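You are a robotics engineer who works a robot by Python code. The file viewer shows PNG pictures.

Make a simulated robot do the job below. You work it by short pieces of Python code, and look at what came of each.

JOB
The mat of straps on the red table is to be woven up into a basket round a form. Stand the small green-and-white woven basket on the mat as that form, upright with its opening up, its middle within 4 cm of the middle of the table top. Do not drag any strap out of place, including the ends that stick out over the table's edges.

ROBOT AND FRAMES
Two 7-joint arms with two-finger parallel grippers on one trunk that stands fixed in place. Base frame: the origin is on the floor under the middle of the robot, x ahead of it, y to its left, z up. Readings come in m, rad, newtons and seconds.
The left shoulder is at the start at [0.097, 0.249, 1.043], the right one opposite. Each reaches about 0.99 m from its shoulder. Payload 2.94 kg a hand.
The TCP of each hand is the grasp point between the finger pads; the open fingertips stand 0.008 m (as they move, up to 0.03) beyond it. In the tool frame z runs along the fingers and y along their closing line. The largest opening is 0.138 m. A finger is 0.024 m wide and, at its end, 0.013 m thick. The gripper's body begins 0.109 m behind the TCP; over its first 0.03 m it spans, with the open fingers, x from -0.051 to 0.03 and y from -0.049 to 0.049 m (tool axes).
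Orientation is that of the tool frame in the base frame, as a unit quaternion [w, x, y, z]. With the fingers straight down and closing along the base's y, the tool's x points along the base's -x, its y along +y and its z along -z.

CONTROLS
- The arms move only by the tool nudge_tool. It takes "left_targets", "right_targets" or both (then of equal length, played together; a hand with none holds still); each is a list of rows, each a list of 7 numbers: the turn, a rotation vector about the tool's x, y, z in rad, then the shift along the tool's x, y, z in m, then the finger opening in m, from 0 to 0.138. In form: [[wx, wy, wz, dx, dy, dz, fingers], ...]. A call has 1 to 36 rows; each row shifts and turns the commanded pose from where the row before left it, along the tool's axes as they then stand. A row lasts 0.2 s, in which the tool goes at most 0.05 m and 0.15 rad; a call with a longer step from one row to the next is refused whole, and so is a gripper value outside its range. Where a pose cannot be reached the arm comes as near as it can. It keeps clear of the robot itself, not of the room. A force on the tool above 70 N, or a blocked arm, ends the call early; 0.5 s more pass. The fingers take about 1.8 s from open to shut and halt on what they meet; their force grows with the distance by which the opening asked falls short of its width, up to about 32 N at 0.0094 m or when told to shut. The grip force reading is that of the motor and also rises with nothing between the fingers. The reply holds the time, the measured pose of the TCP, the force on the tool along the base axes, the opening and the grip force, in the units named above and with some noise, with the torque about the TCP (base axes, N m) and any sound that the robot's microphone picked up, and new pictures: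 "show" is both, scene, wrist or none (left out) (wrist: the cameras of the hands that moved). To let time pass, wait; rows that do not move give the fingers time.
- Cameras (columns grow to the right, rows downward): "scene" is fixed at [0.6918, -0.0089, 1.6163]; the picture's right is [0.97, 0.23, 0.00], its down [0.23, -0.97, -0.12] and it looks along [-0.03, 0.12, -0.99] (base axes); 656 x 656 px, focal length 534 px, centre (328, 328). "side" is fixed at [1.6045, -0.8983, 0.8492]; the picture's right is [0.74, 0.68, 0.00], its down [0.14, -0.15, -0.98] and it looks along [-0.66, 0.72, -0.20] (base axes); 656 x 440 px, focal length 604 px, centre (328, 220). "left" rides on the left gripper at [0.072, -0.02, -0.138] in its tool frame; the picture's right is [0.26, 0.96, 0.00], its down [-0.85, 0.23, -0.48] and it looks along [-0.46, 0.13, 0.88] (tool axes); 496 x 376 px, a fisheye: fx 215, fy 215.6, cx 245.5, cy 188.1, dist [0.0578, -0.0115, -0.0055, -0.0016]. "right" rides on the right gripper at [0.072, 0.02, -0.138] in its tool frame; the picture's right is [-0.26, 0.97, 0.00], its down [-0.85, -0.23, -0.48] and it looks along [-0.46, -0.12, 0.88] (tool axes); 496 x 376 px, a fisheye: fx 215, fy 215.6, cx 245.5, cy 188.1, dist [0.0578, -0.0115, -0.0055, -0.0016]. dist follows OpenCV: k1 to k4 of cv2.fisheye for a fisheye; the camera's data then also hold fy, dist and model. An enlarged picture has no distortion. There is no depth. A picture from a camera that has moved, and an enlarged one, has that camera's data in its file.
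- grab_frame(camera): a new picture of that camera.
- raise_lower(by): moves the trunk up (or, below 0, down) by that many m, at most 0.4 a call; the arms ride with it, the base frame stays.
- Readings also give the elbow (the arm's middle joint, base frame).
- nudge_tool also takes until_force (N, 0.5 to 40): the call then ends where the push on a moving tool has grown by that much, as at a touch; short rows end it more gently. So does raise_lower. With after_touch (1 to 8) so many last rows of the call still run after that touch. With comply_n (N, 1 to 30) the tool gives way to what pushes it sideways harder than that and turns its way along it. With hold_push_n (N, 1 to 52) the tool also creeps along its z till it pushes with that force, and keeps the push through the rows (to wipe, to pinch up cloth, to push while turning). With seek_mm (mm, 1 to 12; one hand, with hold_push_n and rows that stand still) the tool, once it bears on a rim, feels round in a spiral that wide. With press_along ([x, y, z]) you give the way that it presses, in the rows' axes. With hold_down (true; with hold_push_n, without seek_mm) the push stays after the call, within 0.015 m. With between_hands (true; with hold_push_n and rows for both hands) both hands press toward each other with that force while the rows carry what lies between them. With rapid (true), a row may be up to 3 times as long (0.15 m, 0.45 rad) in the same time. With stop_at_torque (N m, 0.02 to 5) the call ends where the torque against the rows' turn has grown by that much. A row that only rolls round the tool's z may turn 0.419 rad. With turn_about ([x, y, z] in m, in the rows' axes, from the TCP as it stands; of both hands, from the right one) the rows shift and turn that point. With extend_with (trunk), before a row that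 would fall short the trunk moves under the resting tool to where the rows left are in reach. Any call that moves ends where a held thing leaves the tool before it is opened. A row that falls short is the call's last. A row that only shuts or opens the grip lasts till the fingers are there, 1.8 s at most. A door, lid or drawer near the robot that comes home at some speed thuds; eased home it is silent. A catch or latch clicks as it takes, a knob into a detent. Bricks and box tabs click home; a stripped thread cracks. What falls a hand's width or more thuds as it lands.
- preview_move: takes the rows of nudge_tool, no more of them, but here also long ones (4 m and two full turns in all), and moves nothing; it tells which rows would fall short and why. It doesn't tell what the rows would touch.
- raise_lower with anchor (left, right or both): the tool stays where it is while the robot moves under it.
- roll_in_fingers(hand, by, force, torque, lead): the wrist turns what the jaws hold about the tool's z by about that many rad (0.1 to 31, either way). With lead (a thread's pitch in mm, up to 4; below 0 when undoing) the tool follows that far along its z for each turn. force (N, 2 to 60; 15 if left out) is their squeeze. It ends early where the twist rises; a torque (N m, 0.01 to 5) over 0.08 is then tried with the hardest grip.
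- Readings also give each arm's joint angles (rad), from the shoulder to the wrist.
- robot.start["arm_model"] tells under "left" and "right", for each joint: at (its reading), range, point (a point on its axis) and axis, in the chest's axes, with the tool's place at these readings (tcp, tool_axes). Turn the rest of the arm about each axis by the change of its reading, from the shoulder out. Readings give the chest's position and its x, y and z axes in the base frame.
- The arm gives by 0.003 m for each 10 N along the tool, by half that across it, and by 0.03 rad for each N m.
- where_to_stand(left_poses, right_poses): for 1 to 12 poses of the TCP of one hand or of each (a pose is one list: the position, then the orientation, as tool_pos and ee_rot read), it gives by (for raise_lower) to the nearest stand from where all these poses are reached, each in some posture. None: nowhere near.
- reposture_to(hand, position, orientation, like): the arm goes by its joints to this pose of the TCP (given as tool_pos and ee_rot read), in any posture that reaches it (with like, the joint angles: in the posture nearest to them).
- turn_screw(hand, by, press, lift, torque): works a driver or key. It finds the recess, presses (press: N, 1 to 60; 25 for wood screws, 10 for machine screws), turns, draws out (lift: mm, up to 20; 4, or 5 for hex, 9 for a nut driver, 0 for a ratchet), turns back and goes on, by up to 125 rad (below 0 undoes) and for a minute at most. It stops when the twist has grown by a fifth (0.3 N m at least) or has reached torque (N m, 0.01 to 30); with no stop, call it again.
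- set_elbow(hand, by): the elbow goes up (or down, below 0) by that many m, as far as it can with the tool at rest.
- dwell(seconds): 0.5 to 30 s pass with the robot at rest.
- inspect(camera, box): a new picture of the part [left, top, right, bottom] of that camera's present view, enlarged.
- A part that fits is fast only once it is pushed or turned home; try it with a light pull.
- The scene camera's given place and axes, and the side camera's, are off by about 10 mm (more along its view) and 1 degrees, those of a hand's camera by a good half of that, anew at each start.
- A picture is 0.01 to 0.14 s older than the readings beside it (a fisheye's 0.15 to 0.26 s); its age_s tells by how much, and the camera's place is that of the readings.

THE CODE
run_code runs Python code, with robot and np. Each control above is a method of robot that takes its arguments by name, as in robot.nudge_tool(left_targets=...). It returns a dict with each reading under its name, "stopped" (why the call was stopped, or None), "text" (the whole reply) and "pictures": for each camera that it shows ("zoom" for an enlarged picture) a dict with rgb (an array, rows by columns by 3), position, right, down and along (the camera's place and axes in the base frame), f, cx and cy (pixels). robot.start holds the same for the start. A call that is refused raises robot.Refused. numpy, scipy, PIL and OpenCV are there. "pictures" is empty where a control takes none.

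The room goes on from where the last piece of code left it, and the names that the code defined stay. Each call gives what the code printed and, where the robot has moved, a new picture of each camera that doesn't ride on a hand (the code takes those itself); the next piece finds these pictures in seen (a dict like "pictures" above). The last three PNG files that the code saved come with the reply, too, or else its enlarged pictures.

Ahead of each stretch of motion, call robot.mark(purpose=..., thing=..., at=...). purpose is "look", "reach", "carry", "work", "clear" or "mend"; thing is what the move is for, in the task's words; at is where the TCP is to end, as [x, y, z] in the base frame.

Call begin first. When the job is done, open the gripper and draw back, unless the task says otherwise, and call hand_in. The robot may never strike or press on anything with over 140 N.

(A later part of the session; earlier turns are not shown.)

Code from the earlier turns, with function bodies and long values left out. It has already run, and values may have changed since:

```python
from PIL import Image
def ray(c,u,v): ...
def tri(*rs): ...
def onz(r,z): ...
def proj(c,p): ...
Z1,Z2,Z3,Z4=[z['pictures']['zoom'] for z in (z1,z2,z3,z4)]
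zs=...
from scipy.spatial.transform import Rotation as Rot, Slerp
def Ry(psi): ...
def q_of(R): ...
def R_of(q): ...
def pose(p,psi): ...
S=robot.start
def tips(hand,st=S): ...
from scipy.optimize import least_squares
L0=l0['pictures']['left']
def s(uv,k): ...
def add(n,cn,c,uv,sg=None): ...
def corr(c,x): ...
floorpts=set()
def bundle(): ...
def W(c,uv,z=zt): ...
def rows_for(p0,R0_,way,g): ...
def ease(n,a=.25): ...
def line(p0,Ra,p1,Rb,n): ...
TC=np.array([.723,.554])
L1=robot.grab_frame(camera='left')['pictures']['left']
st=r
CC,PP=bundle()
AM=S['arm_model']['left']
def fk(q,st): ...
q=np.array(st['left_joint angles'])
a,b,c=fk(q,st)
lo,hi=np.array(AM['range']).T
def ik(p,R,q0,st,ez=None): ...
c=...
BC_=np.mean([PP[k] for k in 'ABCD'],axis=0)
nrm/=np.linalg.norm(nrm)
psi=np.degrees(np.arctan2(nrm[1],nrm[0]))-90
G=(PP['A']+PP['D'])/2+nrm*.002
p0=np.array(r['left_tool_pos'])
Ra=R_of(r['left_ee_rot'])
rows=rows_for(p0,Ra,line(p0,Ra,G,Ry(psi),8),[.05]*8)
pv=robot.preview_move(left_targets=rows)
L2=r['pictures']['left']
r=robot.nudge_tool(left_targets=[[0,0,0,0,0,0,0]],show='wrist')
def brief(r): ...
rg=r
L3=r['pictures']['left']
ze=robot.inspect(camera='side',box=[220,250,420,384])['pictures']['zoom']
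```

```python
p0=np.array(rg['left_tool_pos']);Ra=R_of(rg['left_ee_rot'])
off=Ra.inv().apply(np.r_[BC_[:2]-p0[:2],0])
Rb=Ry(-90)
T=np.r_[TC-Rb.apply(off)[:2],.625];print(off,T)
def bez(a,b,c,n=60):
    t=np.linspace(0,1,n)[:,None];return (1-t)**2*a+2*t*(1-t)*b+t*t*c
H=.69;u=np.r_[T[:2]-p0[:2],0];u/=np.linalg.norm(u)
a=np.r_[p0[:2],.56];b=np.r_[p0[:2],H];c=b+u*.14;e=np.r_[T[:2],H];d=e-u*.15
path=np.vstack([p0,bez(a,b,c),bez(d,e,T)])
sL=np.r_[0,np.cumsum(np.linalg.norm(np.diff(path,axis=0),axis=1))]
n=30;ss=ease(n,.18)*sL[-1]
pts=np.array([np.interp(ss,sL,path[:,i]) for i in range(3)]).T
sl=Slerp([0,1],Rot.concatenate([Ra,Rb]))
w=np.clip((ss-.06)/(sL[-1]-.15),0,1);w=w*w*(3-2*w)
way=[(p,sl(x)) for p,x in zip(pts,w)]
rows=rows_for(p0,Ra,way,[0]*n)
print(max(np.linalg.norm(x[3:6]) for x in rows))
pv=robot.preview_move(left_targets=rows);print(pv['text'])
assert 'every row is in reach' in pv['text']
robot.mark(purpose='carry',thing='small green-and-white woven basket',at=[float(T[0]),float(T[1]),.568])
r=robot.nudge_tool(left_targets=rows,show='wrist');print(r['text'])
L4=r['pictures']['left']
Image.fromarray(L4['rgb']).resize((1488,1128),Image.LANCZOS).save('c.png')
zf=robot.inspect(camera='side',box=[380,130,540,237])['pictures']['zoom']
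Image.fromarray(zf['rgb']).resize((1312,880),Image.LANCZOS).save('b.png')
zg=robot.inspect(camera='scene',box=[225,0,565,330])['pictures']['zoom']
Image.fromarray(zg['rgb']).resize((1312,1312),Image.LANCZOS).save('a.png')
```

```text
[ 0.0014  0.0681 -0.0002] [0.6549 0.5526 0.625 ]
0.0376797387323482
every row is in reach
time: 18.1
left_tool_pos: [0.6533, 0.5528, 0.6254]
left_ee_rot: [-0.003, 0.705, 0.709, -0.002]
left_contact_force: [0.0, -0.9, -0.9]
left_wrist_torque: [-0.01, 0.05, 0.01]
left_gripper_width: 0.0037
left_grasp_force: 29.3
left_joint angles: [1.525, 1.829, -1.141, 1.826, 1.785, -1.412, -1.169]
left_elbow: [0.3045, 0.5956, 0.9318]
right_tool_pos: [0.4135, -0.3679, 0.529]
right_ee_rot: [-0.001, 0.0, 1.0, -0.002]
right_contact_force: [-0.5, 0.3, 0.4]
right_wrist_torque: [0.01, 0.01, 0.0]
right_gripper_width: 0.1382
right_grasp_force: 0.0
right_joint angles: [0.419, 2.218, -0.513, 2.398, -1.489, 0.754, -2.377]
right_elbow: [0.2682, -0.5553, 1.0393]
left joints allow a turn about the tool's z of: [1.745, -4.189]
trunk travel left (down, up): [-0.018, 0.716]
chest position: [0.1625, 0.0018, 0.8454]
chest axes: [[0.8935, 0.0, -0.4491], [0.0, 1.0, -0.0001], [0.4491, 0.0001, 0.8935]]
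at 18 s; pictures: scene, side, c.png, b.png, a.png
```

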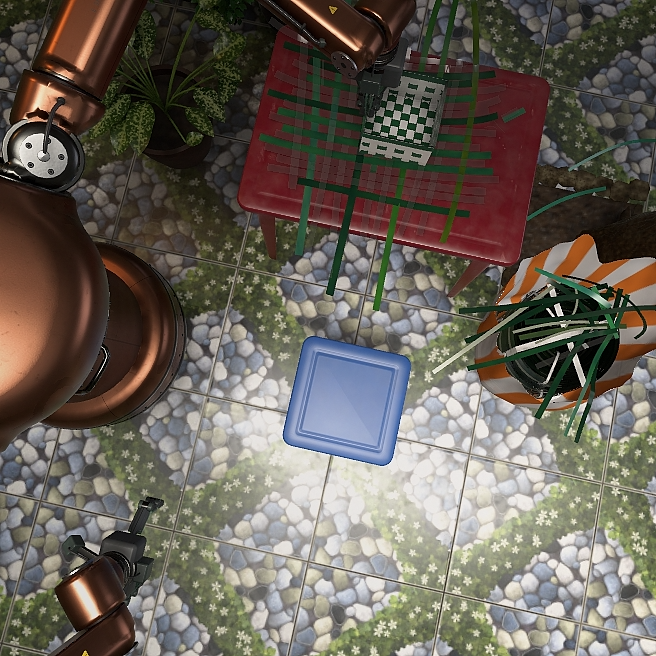

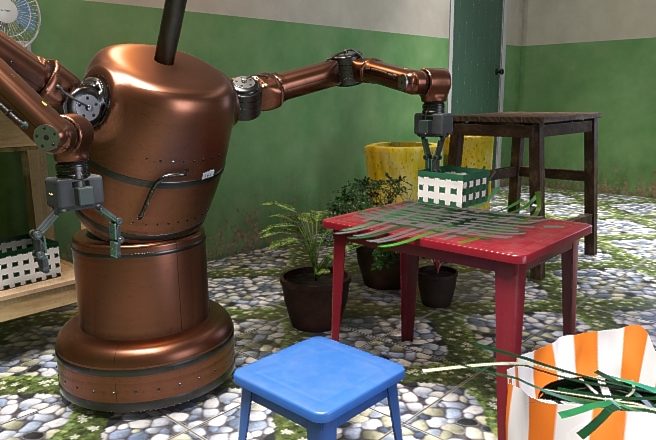

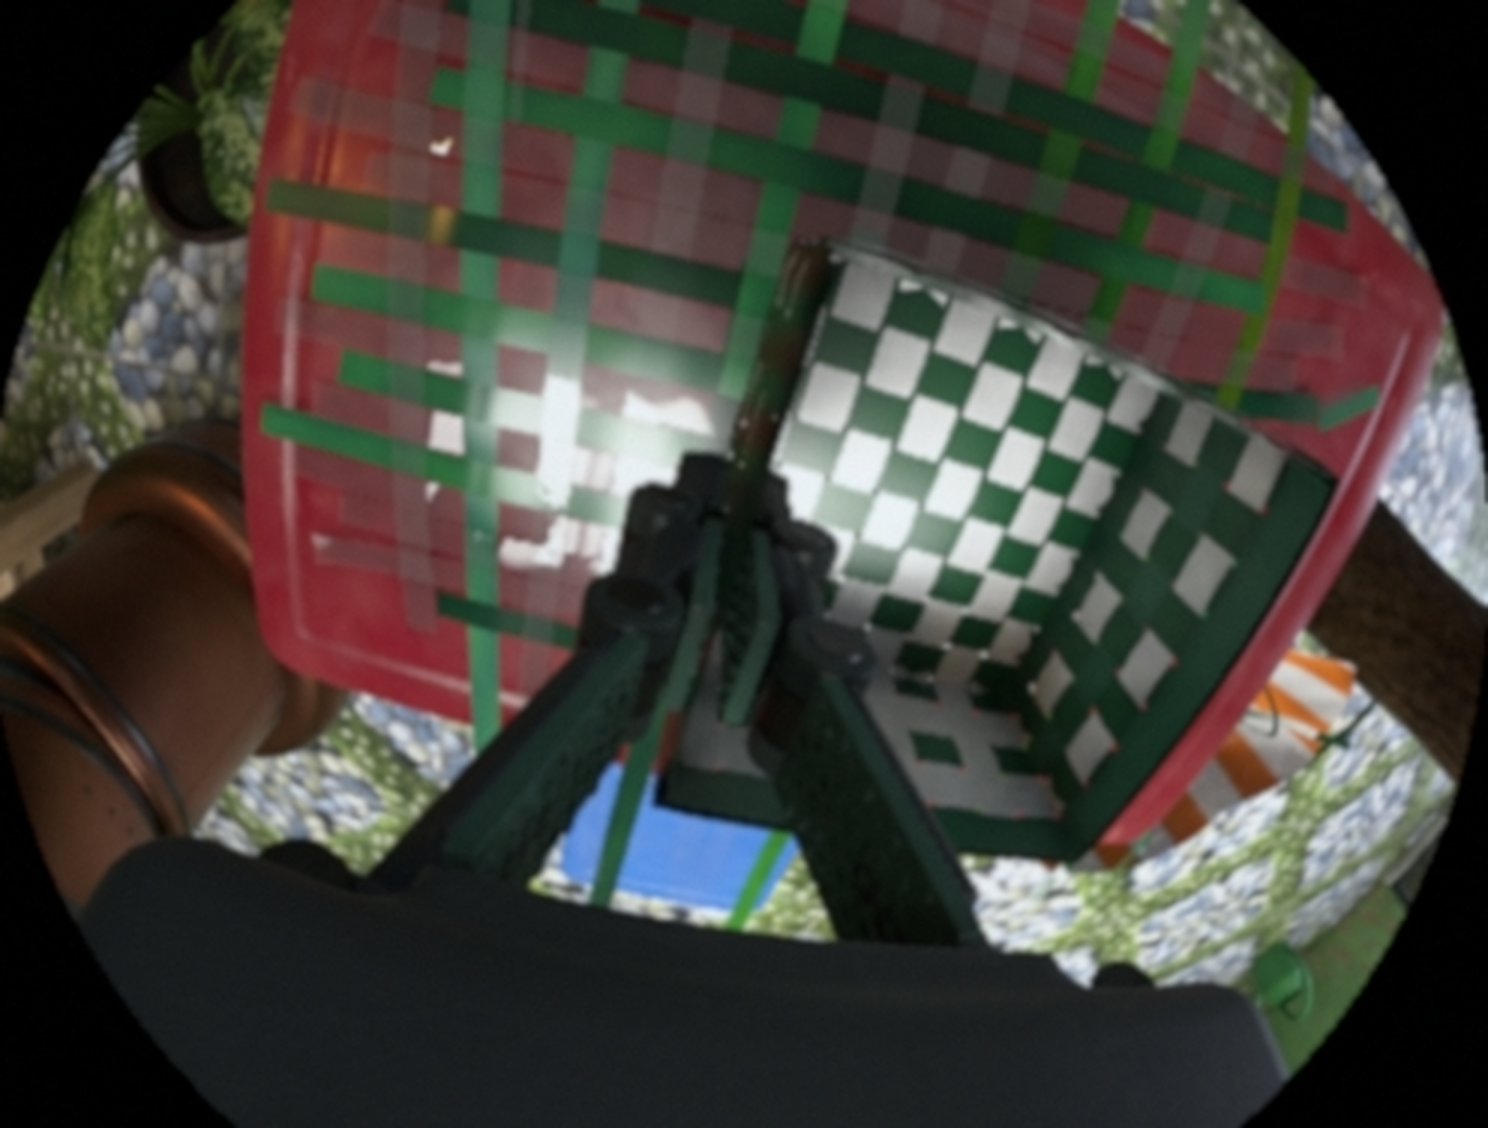

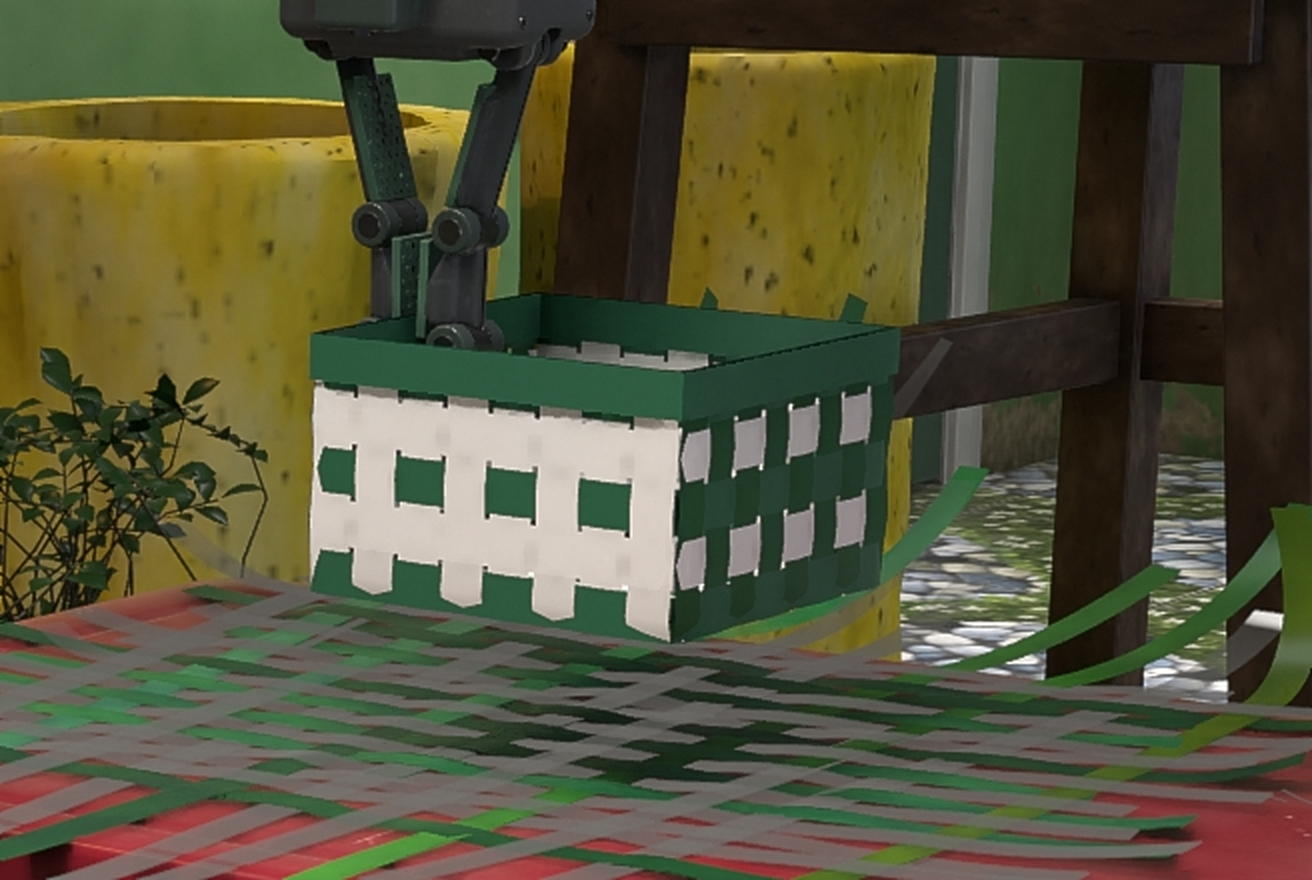

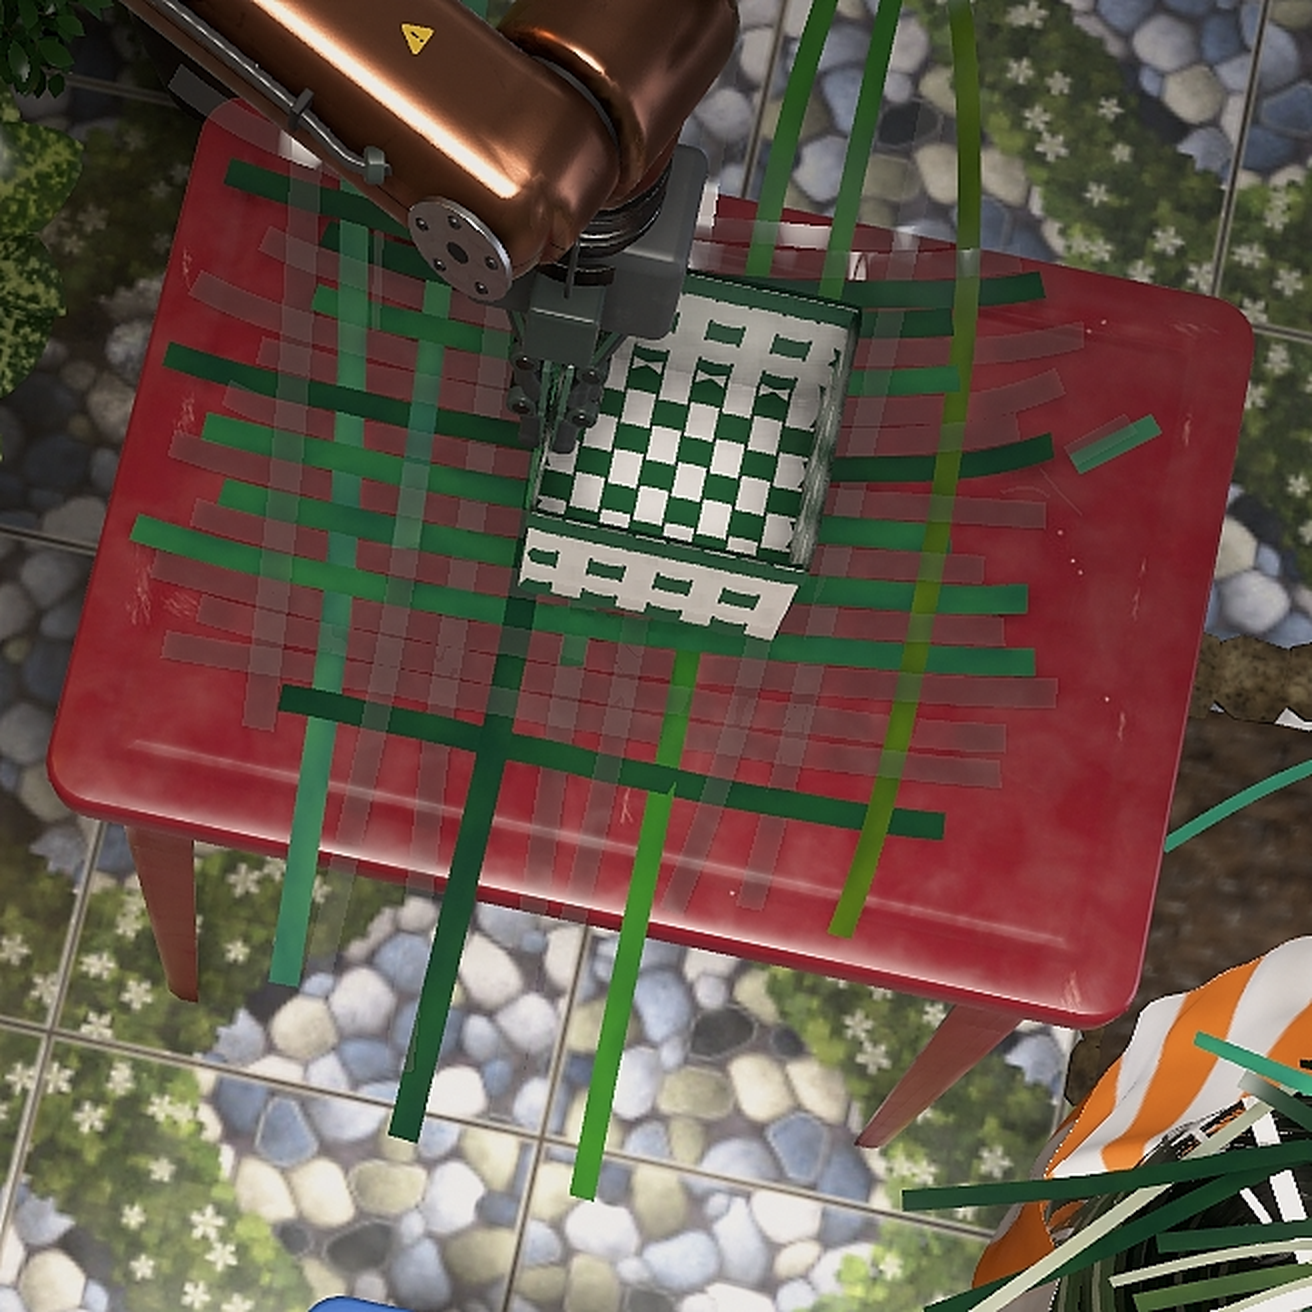

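```python
rh=r
cs=lambda c:corr(c,CC['scene']);cd=lambda c:corr(c,CC['side'])
Q={}
for k,a,b in (('D',(525,510),(310,335)),('C',(808,570),(684,373)),('B',(862,307),(900,327)),('Db',(517,586),(310,590)),('Cb',(775,641),(671,641))):
    Q[k],e=tri(ray(cs(zg),*s(a,2)),ray(cd(zf),*s(b,2)));print(k,Q[k],e)
print('centre',(Q['B']+Q['D'])/2)
zt=.496
ex=[W(zs[3],(187,220),zt),W(zs[0],(76,320),zt),W(zs[2],(536,305),zt),W(zs[1],(420,445),zt)]
ey=[W(zs[3],(285,152),zt),W(zs[2],(480,222),zt),W(zs[0],(140,415),zt),W(zs[1],(310,502),zt)]
print('table',np.mean(ex,0)[0],np.mean(ey,0)[1])
for a,b in (((133,528),(263,420)),((206,425),(314,283)),((316,298),(434,87)),((959,380),(1263,298)),((222,491),(342,366))):
    print(tri(ray(cs(zg),*s(a,2)),ray(corr(L4,CC['left']),*s(b,3))))
```

```text
D [0.6504 0.4801 0.645 ] [9.509280647973842e-05, 9.509280648002948e-05]
C [0.7924 0.4804 0.6434] [0.0002137902039501544, 0.00021379020395021958]
B [0.792  0.6207 0.6442] [0.0005192454282039644, 0.0005192454282042542]
Db [0.6512 0.4816 0.5583] [0.0002638765779814633, 0.0002638765779815426]
Cb [0.7911 0.4811 0.5573] [0.0009857691671968495, 0.0009857691671965921]
centre [0.7212 0.5504 0.6446]
table 0.7228866587506032 0.5504642023523104
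(array([0.4304, 0.4952, 0.5022]), [0.00018117081790767182, 0.00018117081790742156])
(array([0.4562, 0.5655, 0.4993]), [0.00015260429023015177, 0.00015260429023007771])
(array([0.4997, 0.6558, 0.4971]), [0.0004965570458309789, 0.0004965570458309906])
(array([0.8706, 0.6853, 0.5031]), [0.0027913506827163294, 0.0027913506827160093])
(array([0.474 , 0.5293, 0.4979]), [0.00021678653862693606, 0.00021678653862699035])
at 18 s; pictures: none, as the robot has not moved
```

```python
robot.mark(purpose='carry',thing='small green-and-white woven basket',at=[float(T[0]),float(T[1]),.566])
rows=[[0,0,0,0,0,d,0] for d in [.005]*10+[.003]+[.0015]*10]
r=robot.nudge_tool(left_targets=rows,until_force=2.5,show='wrist');print(r['text'])
L5=r['pictures']['left']
Image.fromarray(L5['rgb']).resize((992,752),Image.LANCZOS).save('c.png')
zf=robot.inspect(camera='side',box=[380,150,540,257])['pictures']['zoom']
Image.fromarray(zf['rgb']).resize((1312,880),Image.LANCZOS).save('b.png')
```

```text
time: 21.8
left_tool_pos: [0.6545, 0.5532, 0.5717]
left_ee_rot: [-0.001, 0.706, 0.708, 0.001]
left_contact_force: [-0.9, 0.5, -0.5]
left_wrist_torque: [-0.01, 0.01, 0.0]
left_gripper_width: 0.0037
left_grasp_force: 29.7
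left_joint angles: [1.529, 1.798, -1.281, 1.831, 1.735, -1.274, -1.159]
left_elbow: [0.3105, 0.5932, 0.9241]
right_tool_pos: [0.4133, -0.3679, 0.5289]
right_ee_rot: [-0.001, 0.0, 1.0, -0.002]
right_contact_force: [-0.3, 0.0, -0.6]
right_wrist_torque: [-0.01, 0.0, -0.02]
right_gripper_width: 0.1382
right_grasp_force: 0.1
right_joint angles: [0.412, 2.211, -0.506, 2.395, -1.494, 0.757, -2.374]
right_elbow: [0.2661, -0.5562, 1.0371]
left joints allow a turn about the tool's z of: [1.745, -4.014]
trunk travel left (down, up): [-0.019, 0.715]
chest position: [0.1613, 0.001, 0.8483]
chest axes: [[0.8943, 0.0, -0.4475], [0.0, 1.0, -0.0001], [0.4475, 0.0001, 0.8943]]
stopped in row 16 (left hand): the force on the tool changed by as much as was asked; the commanded pose now lies on the row's line, as far along as the tool got
at 22 s; pictures: scene, side, c.png, b.png
```

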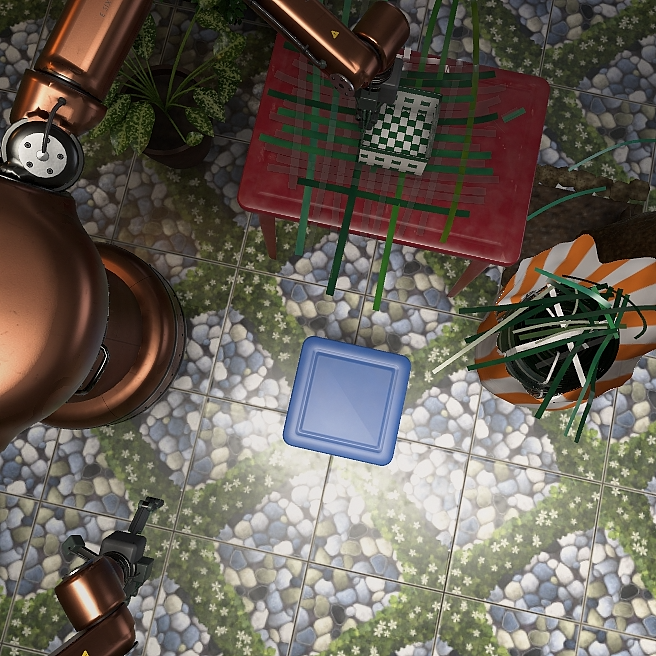

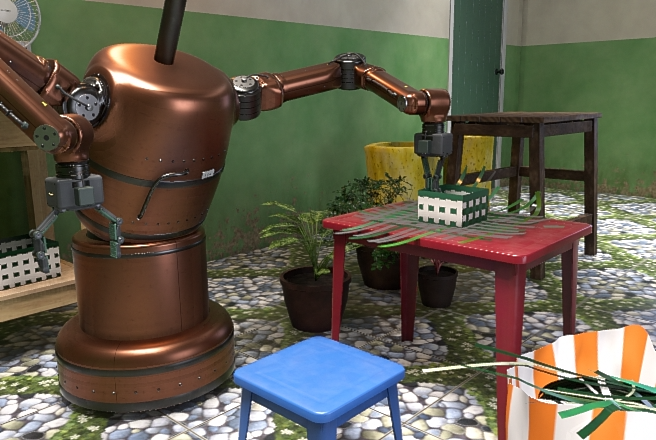

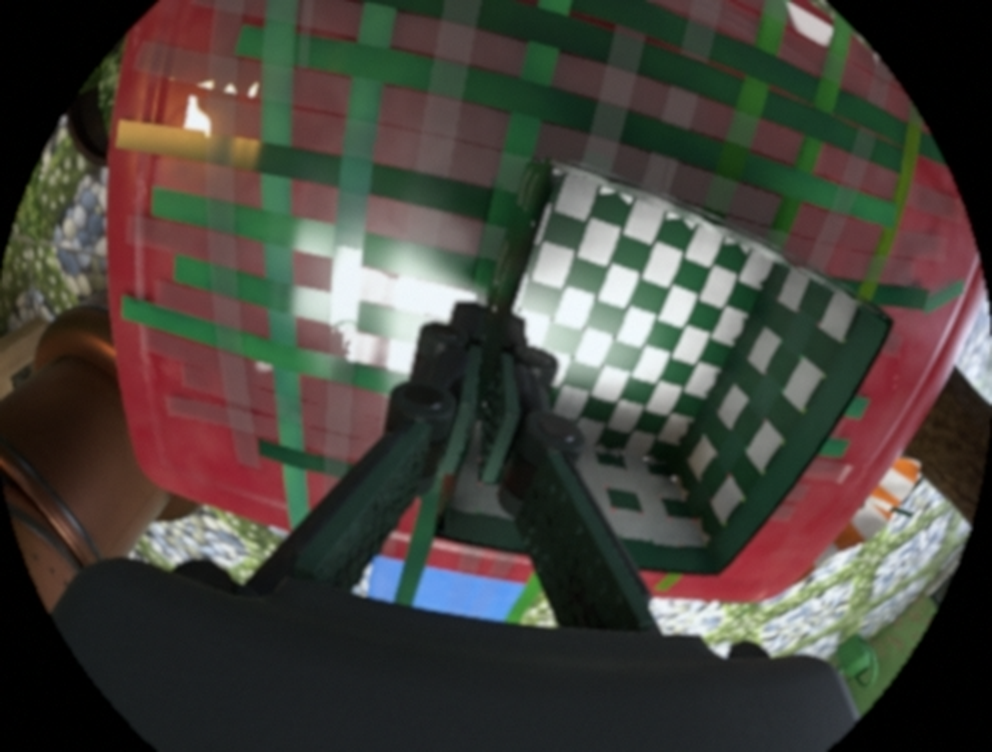

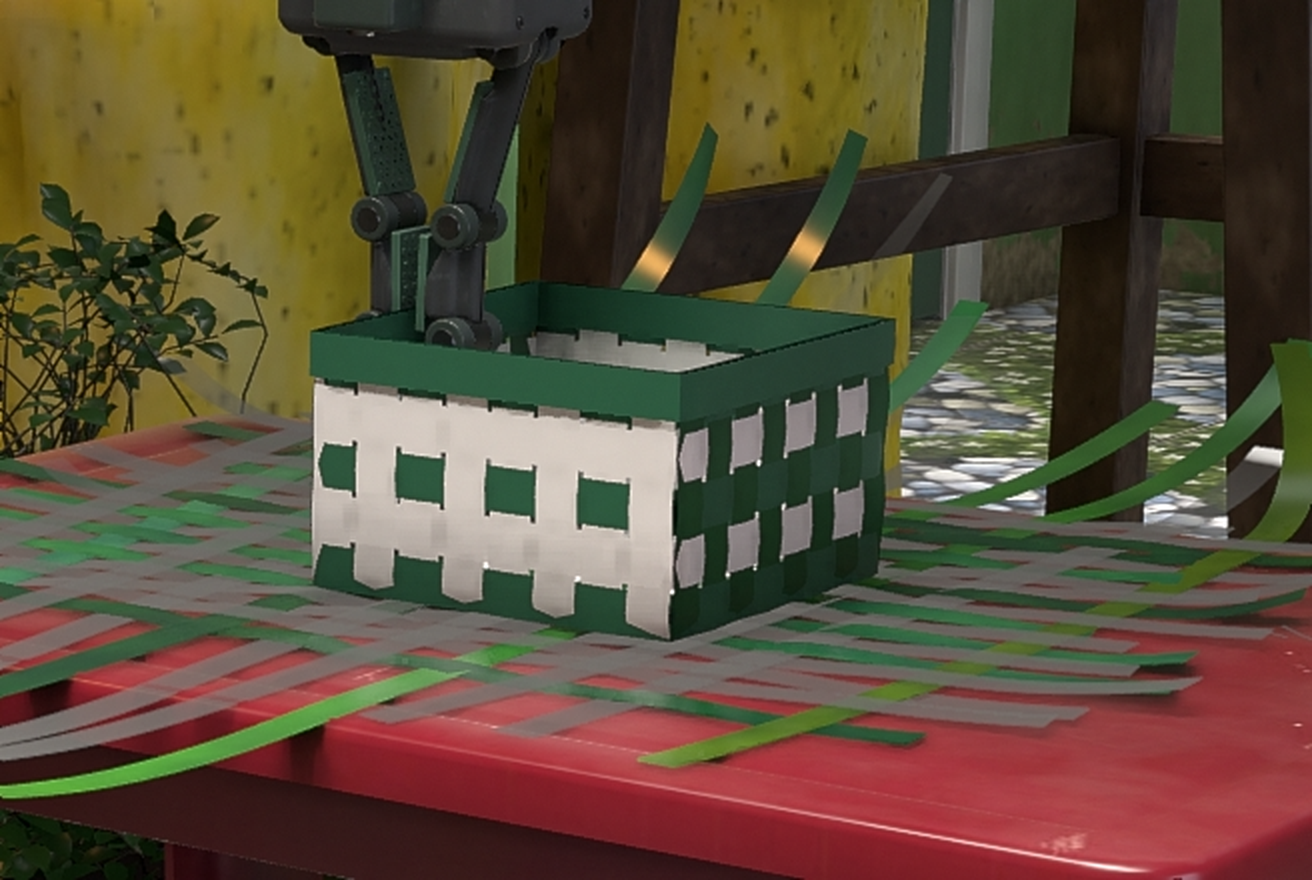

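```python
p0=np.array(r['left_tool_pos']);Ra=R_of(r['left_ee_rot'])
end=np.array([.55,.54,.76])
robot.mark(purpose='clear',thing='small green-and-white woven basket',at=end.tolist())
r=robot.nudge_tool(left_targets=[[0,0,0,0,0,.002,0],[0,0,0,0,0,0,.05]]);brief(r)
assert r['left_gripper_width']>.04 and not r['stopped']
p0=np.array(r['left_tool_pos']);Ra=R_of(r['left_ee_rot'])
path=np.vstack([p0,bez(np.r_[p0[:2],.65],np.r_[p0[:2],.74],end)])
sL=np.r_[0,np.cumsum(np.linalg.norm(np.diff(path,axis=0),axis=1))]
n=10;ss=ease(n,.3)*sL[-1]
pts=np.array([np.interp(ss,sL,path[:,i]) for i in range(3)]).T
rows=rows_for(p0,Ra,[(p,Ra) for p in pts],[.05]*n)
pv=robot.preview_move(left_targets=rows);print(pv['text'])
assert 'every row is in reach' in pv['text']
r=robot.nudge_tool(left_targets=rows);print(r['text'])
zf=robot.inspect(camera='side',box=[380,150,540,257])['pictures']['zoom']
Image.fromarray(zf['rgb']).resize((1312,880),Image.LANCZOS).save('b.png')
zg=robot.inspect(camera='scene',box=[225,0,565,330])['pictures']['zoom']
Image.fromarray(zg['rgb']).resize((1312,1312),Image.LANCZOS).save('a.png')
zh=robot.inspect(camera='side',box=[310,150,610,350])['pictures']['zoom']
df=lambda a,b:np.clip(np.abs(a['rgb'].astype(int)-b['rgb'])*3,0,255).astype(np.uint8)
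Image.fromarray(np.vstack([df(zg,Z3),df(zh,Z4)])).save('c.png')
```

```text
None {'time': 22.9, 'left_tool_pos': [0.6539, 0.5517, 0.5693], 'left_ee_rot': [-0.001, 0.706, 0.708, 0.0], 'left_contact_force': [-0.4, -0.5, -0.7], 'left_wrist_torque': [-0.02, -0.04, -0.02], 'left_gripper_width': 0.0495, 'left_grasp_force': 0.0, 'left_joint angles': [1.524, 1.796, -1.283, 1.831, 1.733, -1.269, -1.157], 'left_elbow': [0.3092, 0.5947, 0.9266]}
every row is in reach
time: 25.3
left_tool_pos: [0.5501, 0.5406, 0.7588]
left_ee_rot: [0.0, 0.706, 0.708, 0.002]
left_contact_force: [0.1, -0.9, 1.0]
left_wrist_torque: [-0.02, 0.01, 0.01]
left_gripper_width: 0.0495
left_grasp_force: 0.0
left_joint angles: [1.759, 2.126, -1.093, 2.053, 1.983, -1.637, -1.148]
left_elbow: [0.1962, 0.5943, 0.9805]
right_tool_pos: [0.4134, -0.3679, 0.529]
right_ee_rot: [-0.001, 0.0, 1.0, -0.002]
right_contact_force: [-1.0, 0.7, 0.7]
right_wrist_torque: [0.01, 0.0, 0.04]
right_gripper_width: 0.1382
right_grasp_force: 0.1
right_joint angles: [0.415, 2.217, -0.51, 2.396, -1.491, 0.756, -2.377]
right_elbow: [0.2668, -0.556, 1.0394]
left joints allow a turn about the tool's z of: [1.745, -4.189]
trunk travel left (down, up): [-0.019, 0.715]
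chest position: [0.1619, 0.0009, 0.8474]
chest axes: [[0.8939, -0.0001, -0.4483], [0.0001, 1.0, 0.0], [0.4483, -0.0001, 0.8939]]
at 25 s; pictures: scene, side, b.png, a.png, c.png
```

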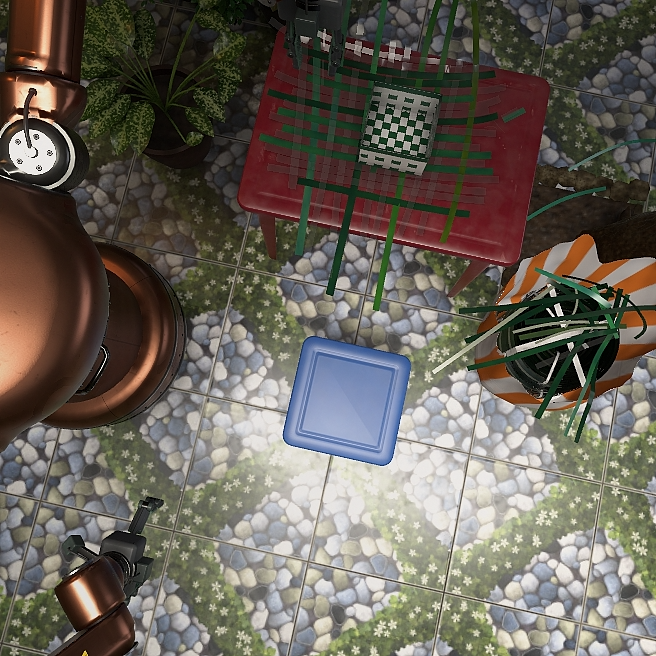

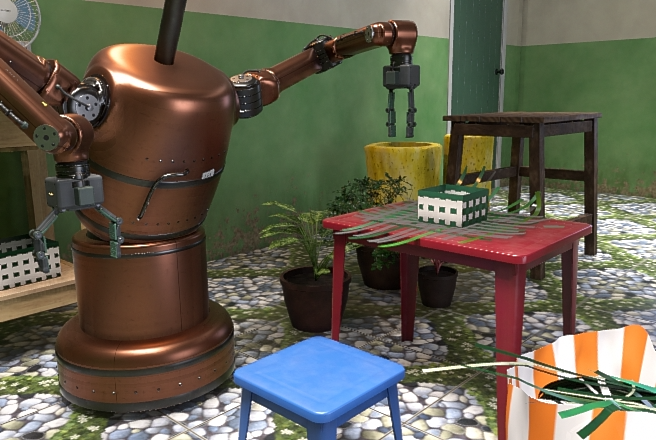

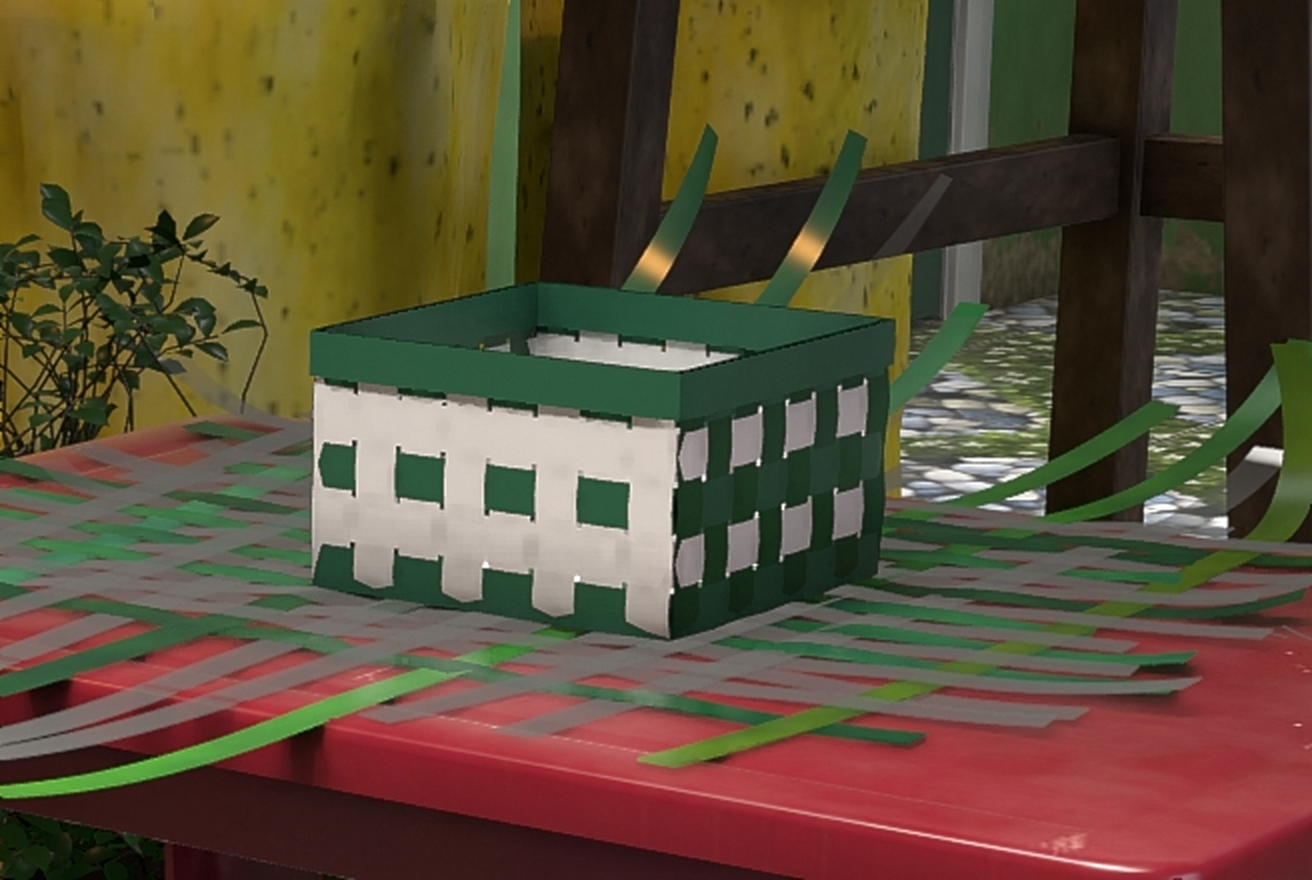

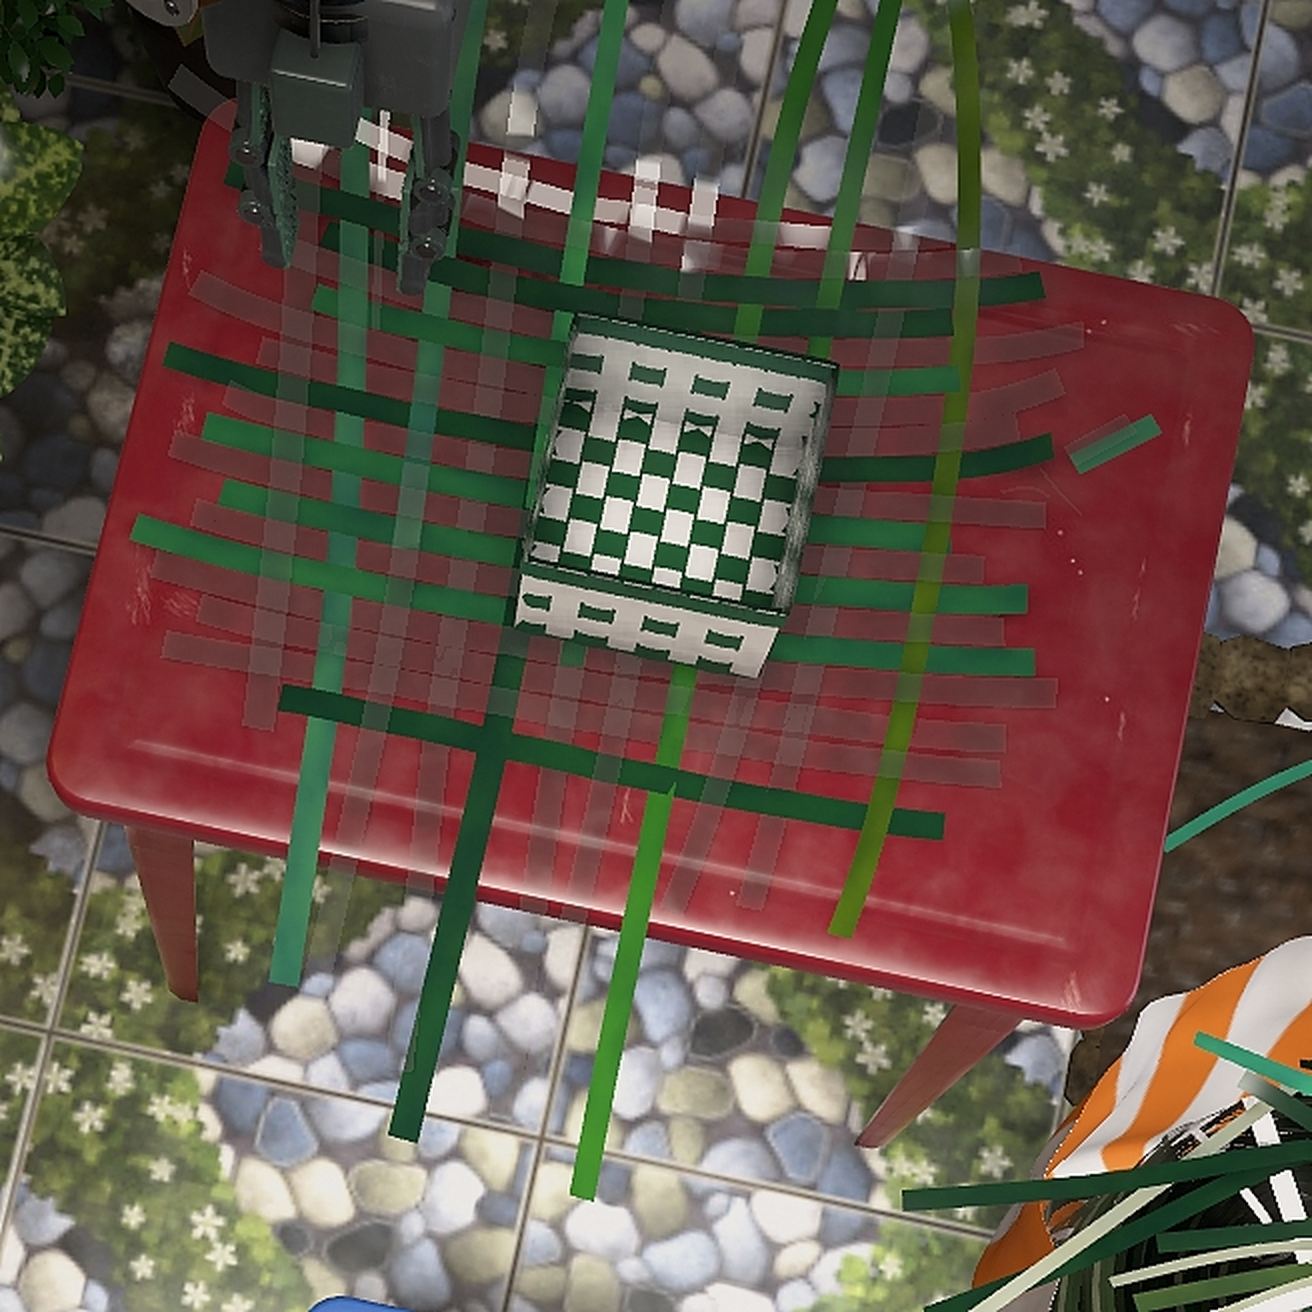

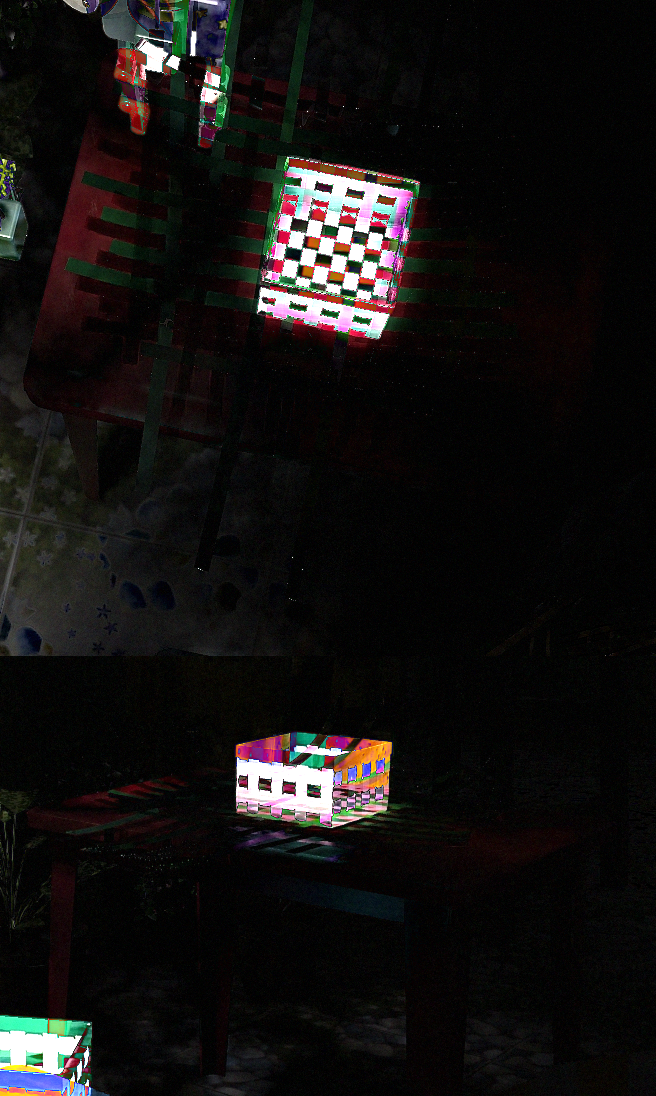

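```python
F=[tri(ray(cs(zg),*s(a,2)),ray(cd(zf),*s(b,2)))[0] for a,b in (((520,559),(310,331)),((788,617),(681,373)),((840,365),(895,321)),((574,311),(537,282)))]
print(np.array(F));c=np.mean(F,0);print(c,np.linalg.norm(c[:2]-[.7229,.5505]))
```

```text
[[0.651  0.481  0.5908]
 [0.7929 0.4802 0.5909]
 [0.7922 0.6215 0.5905]
 [0.6507 0.6214 0.5909]]
[0.7217 0.551  0.5908] 0.0013182753606102403
at 25 s; pictures: none, as the robot has not moved
```

Request:
hand_in()

```text
Handed in.
```

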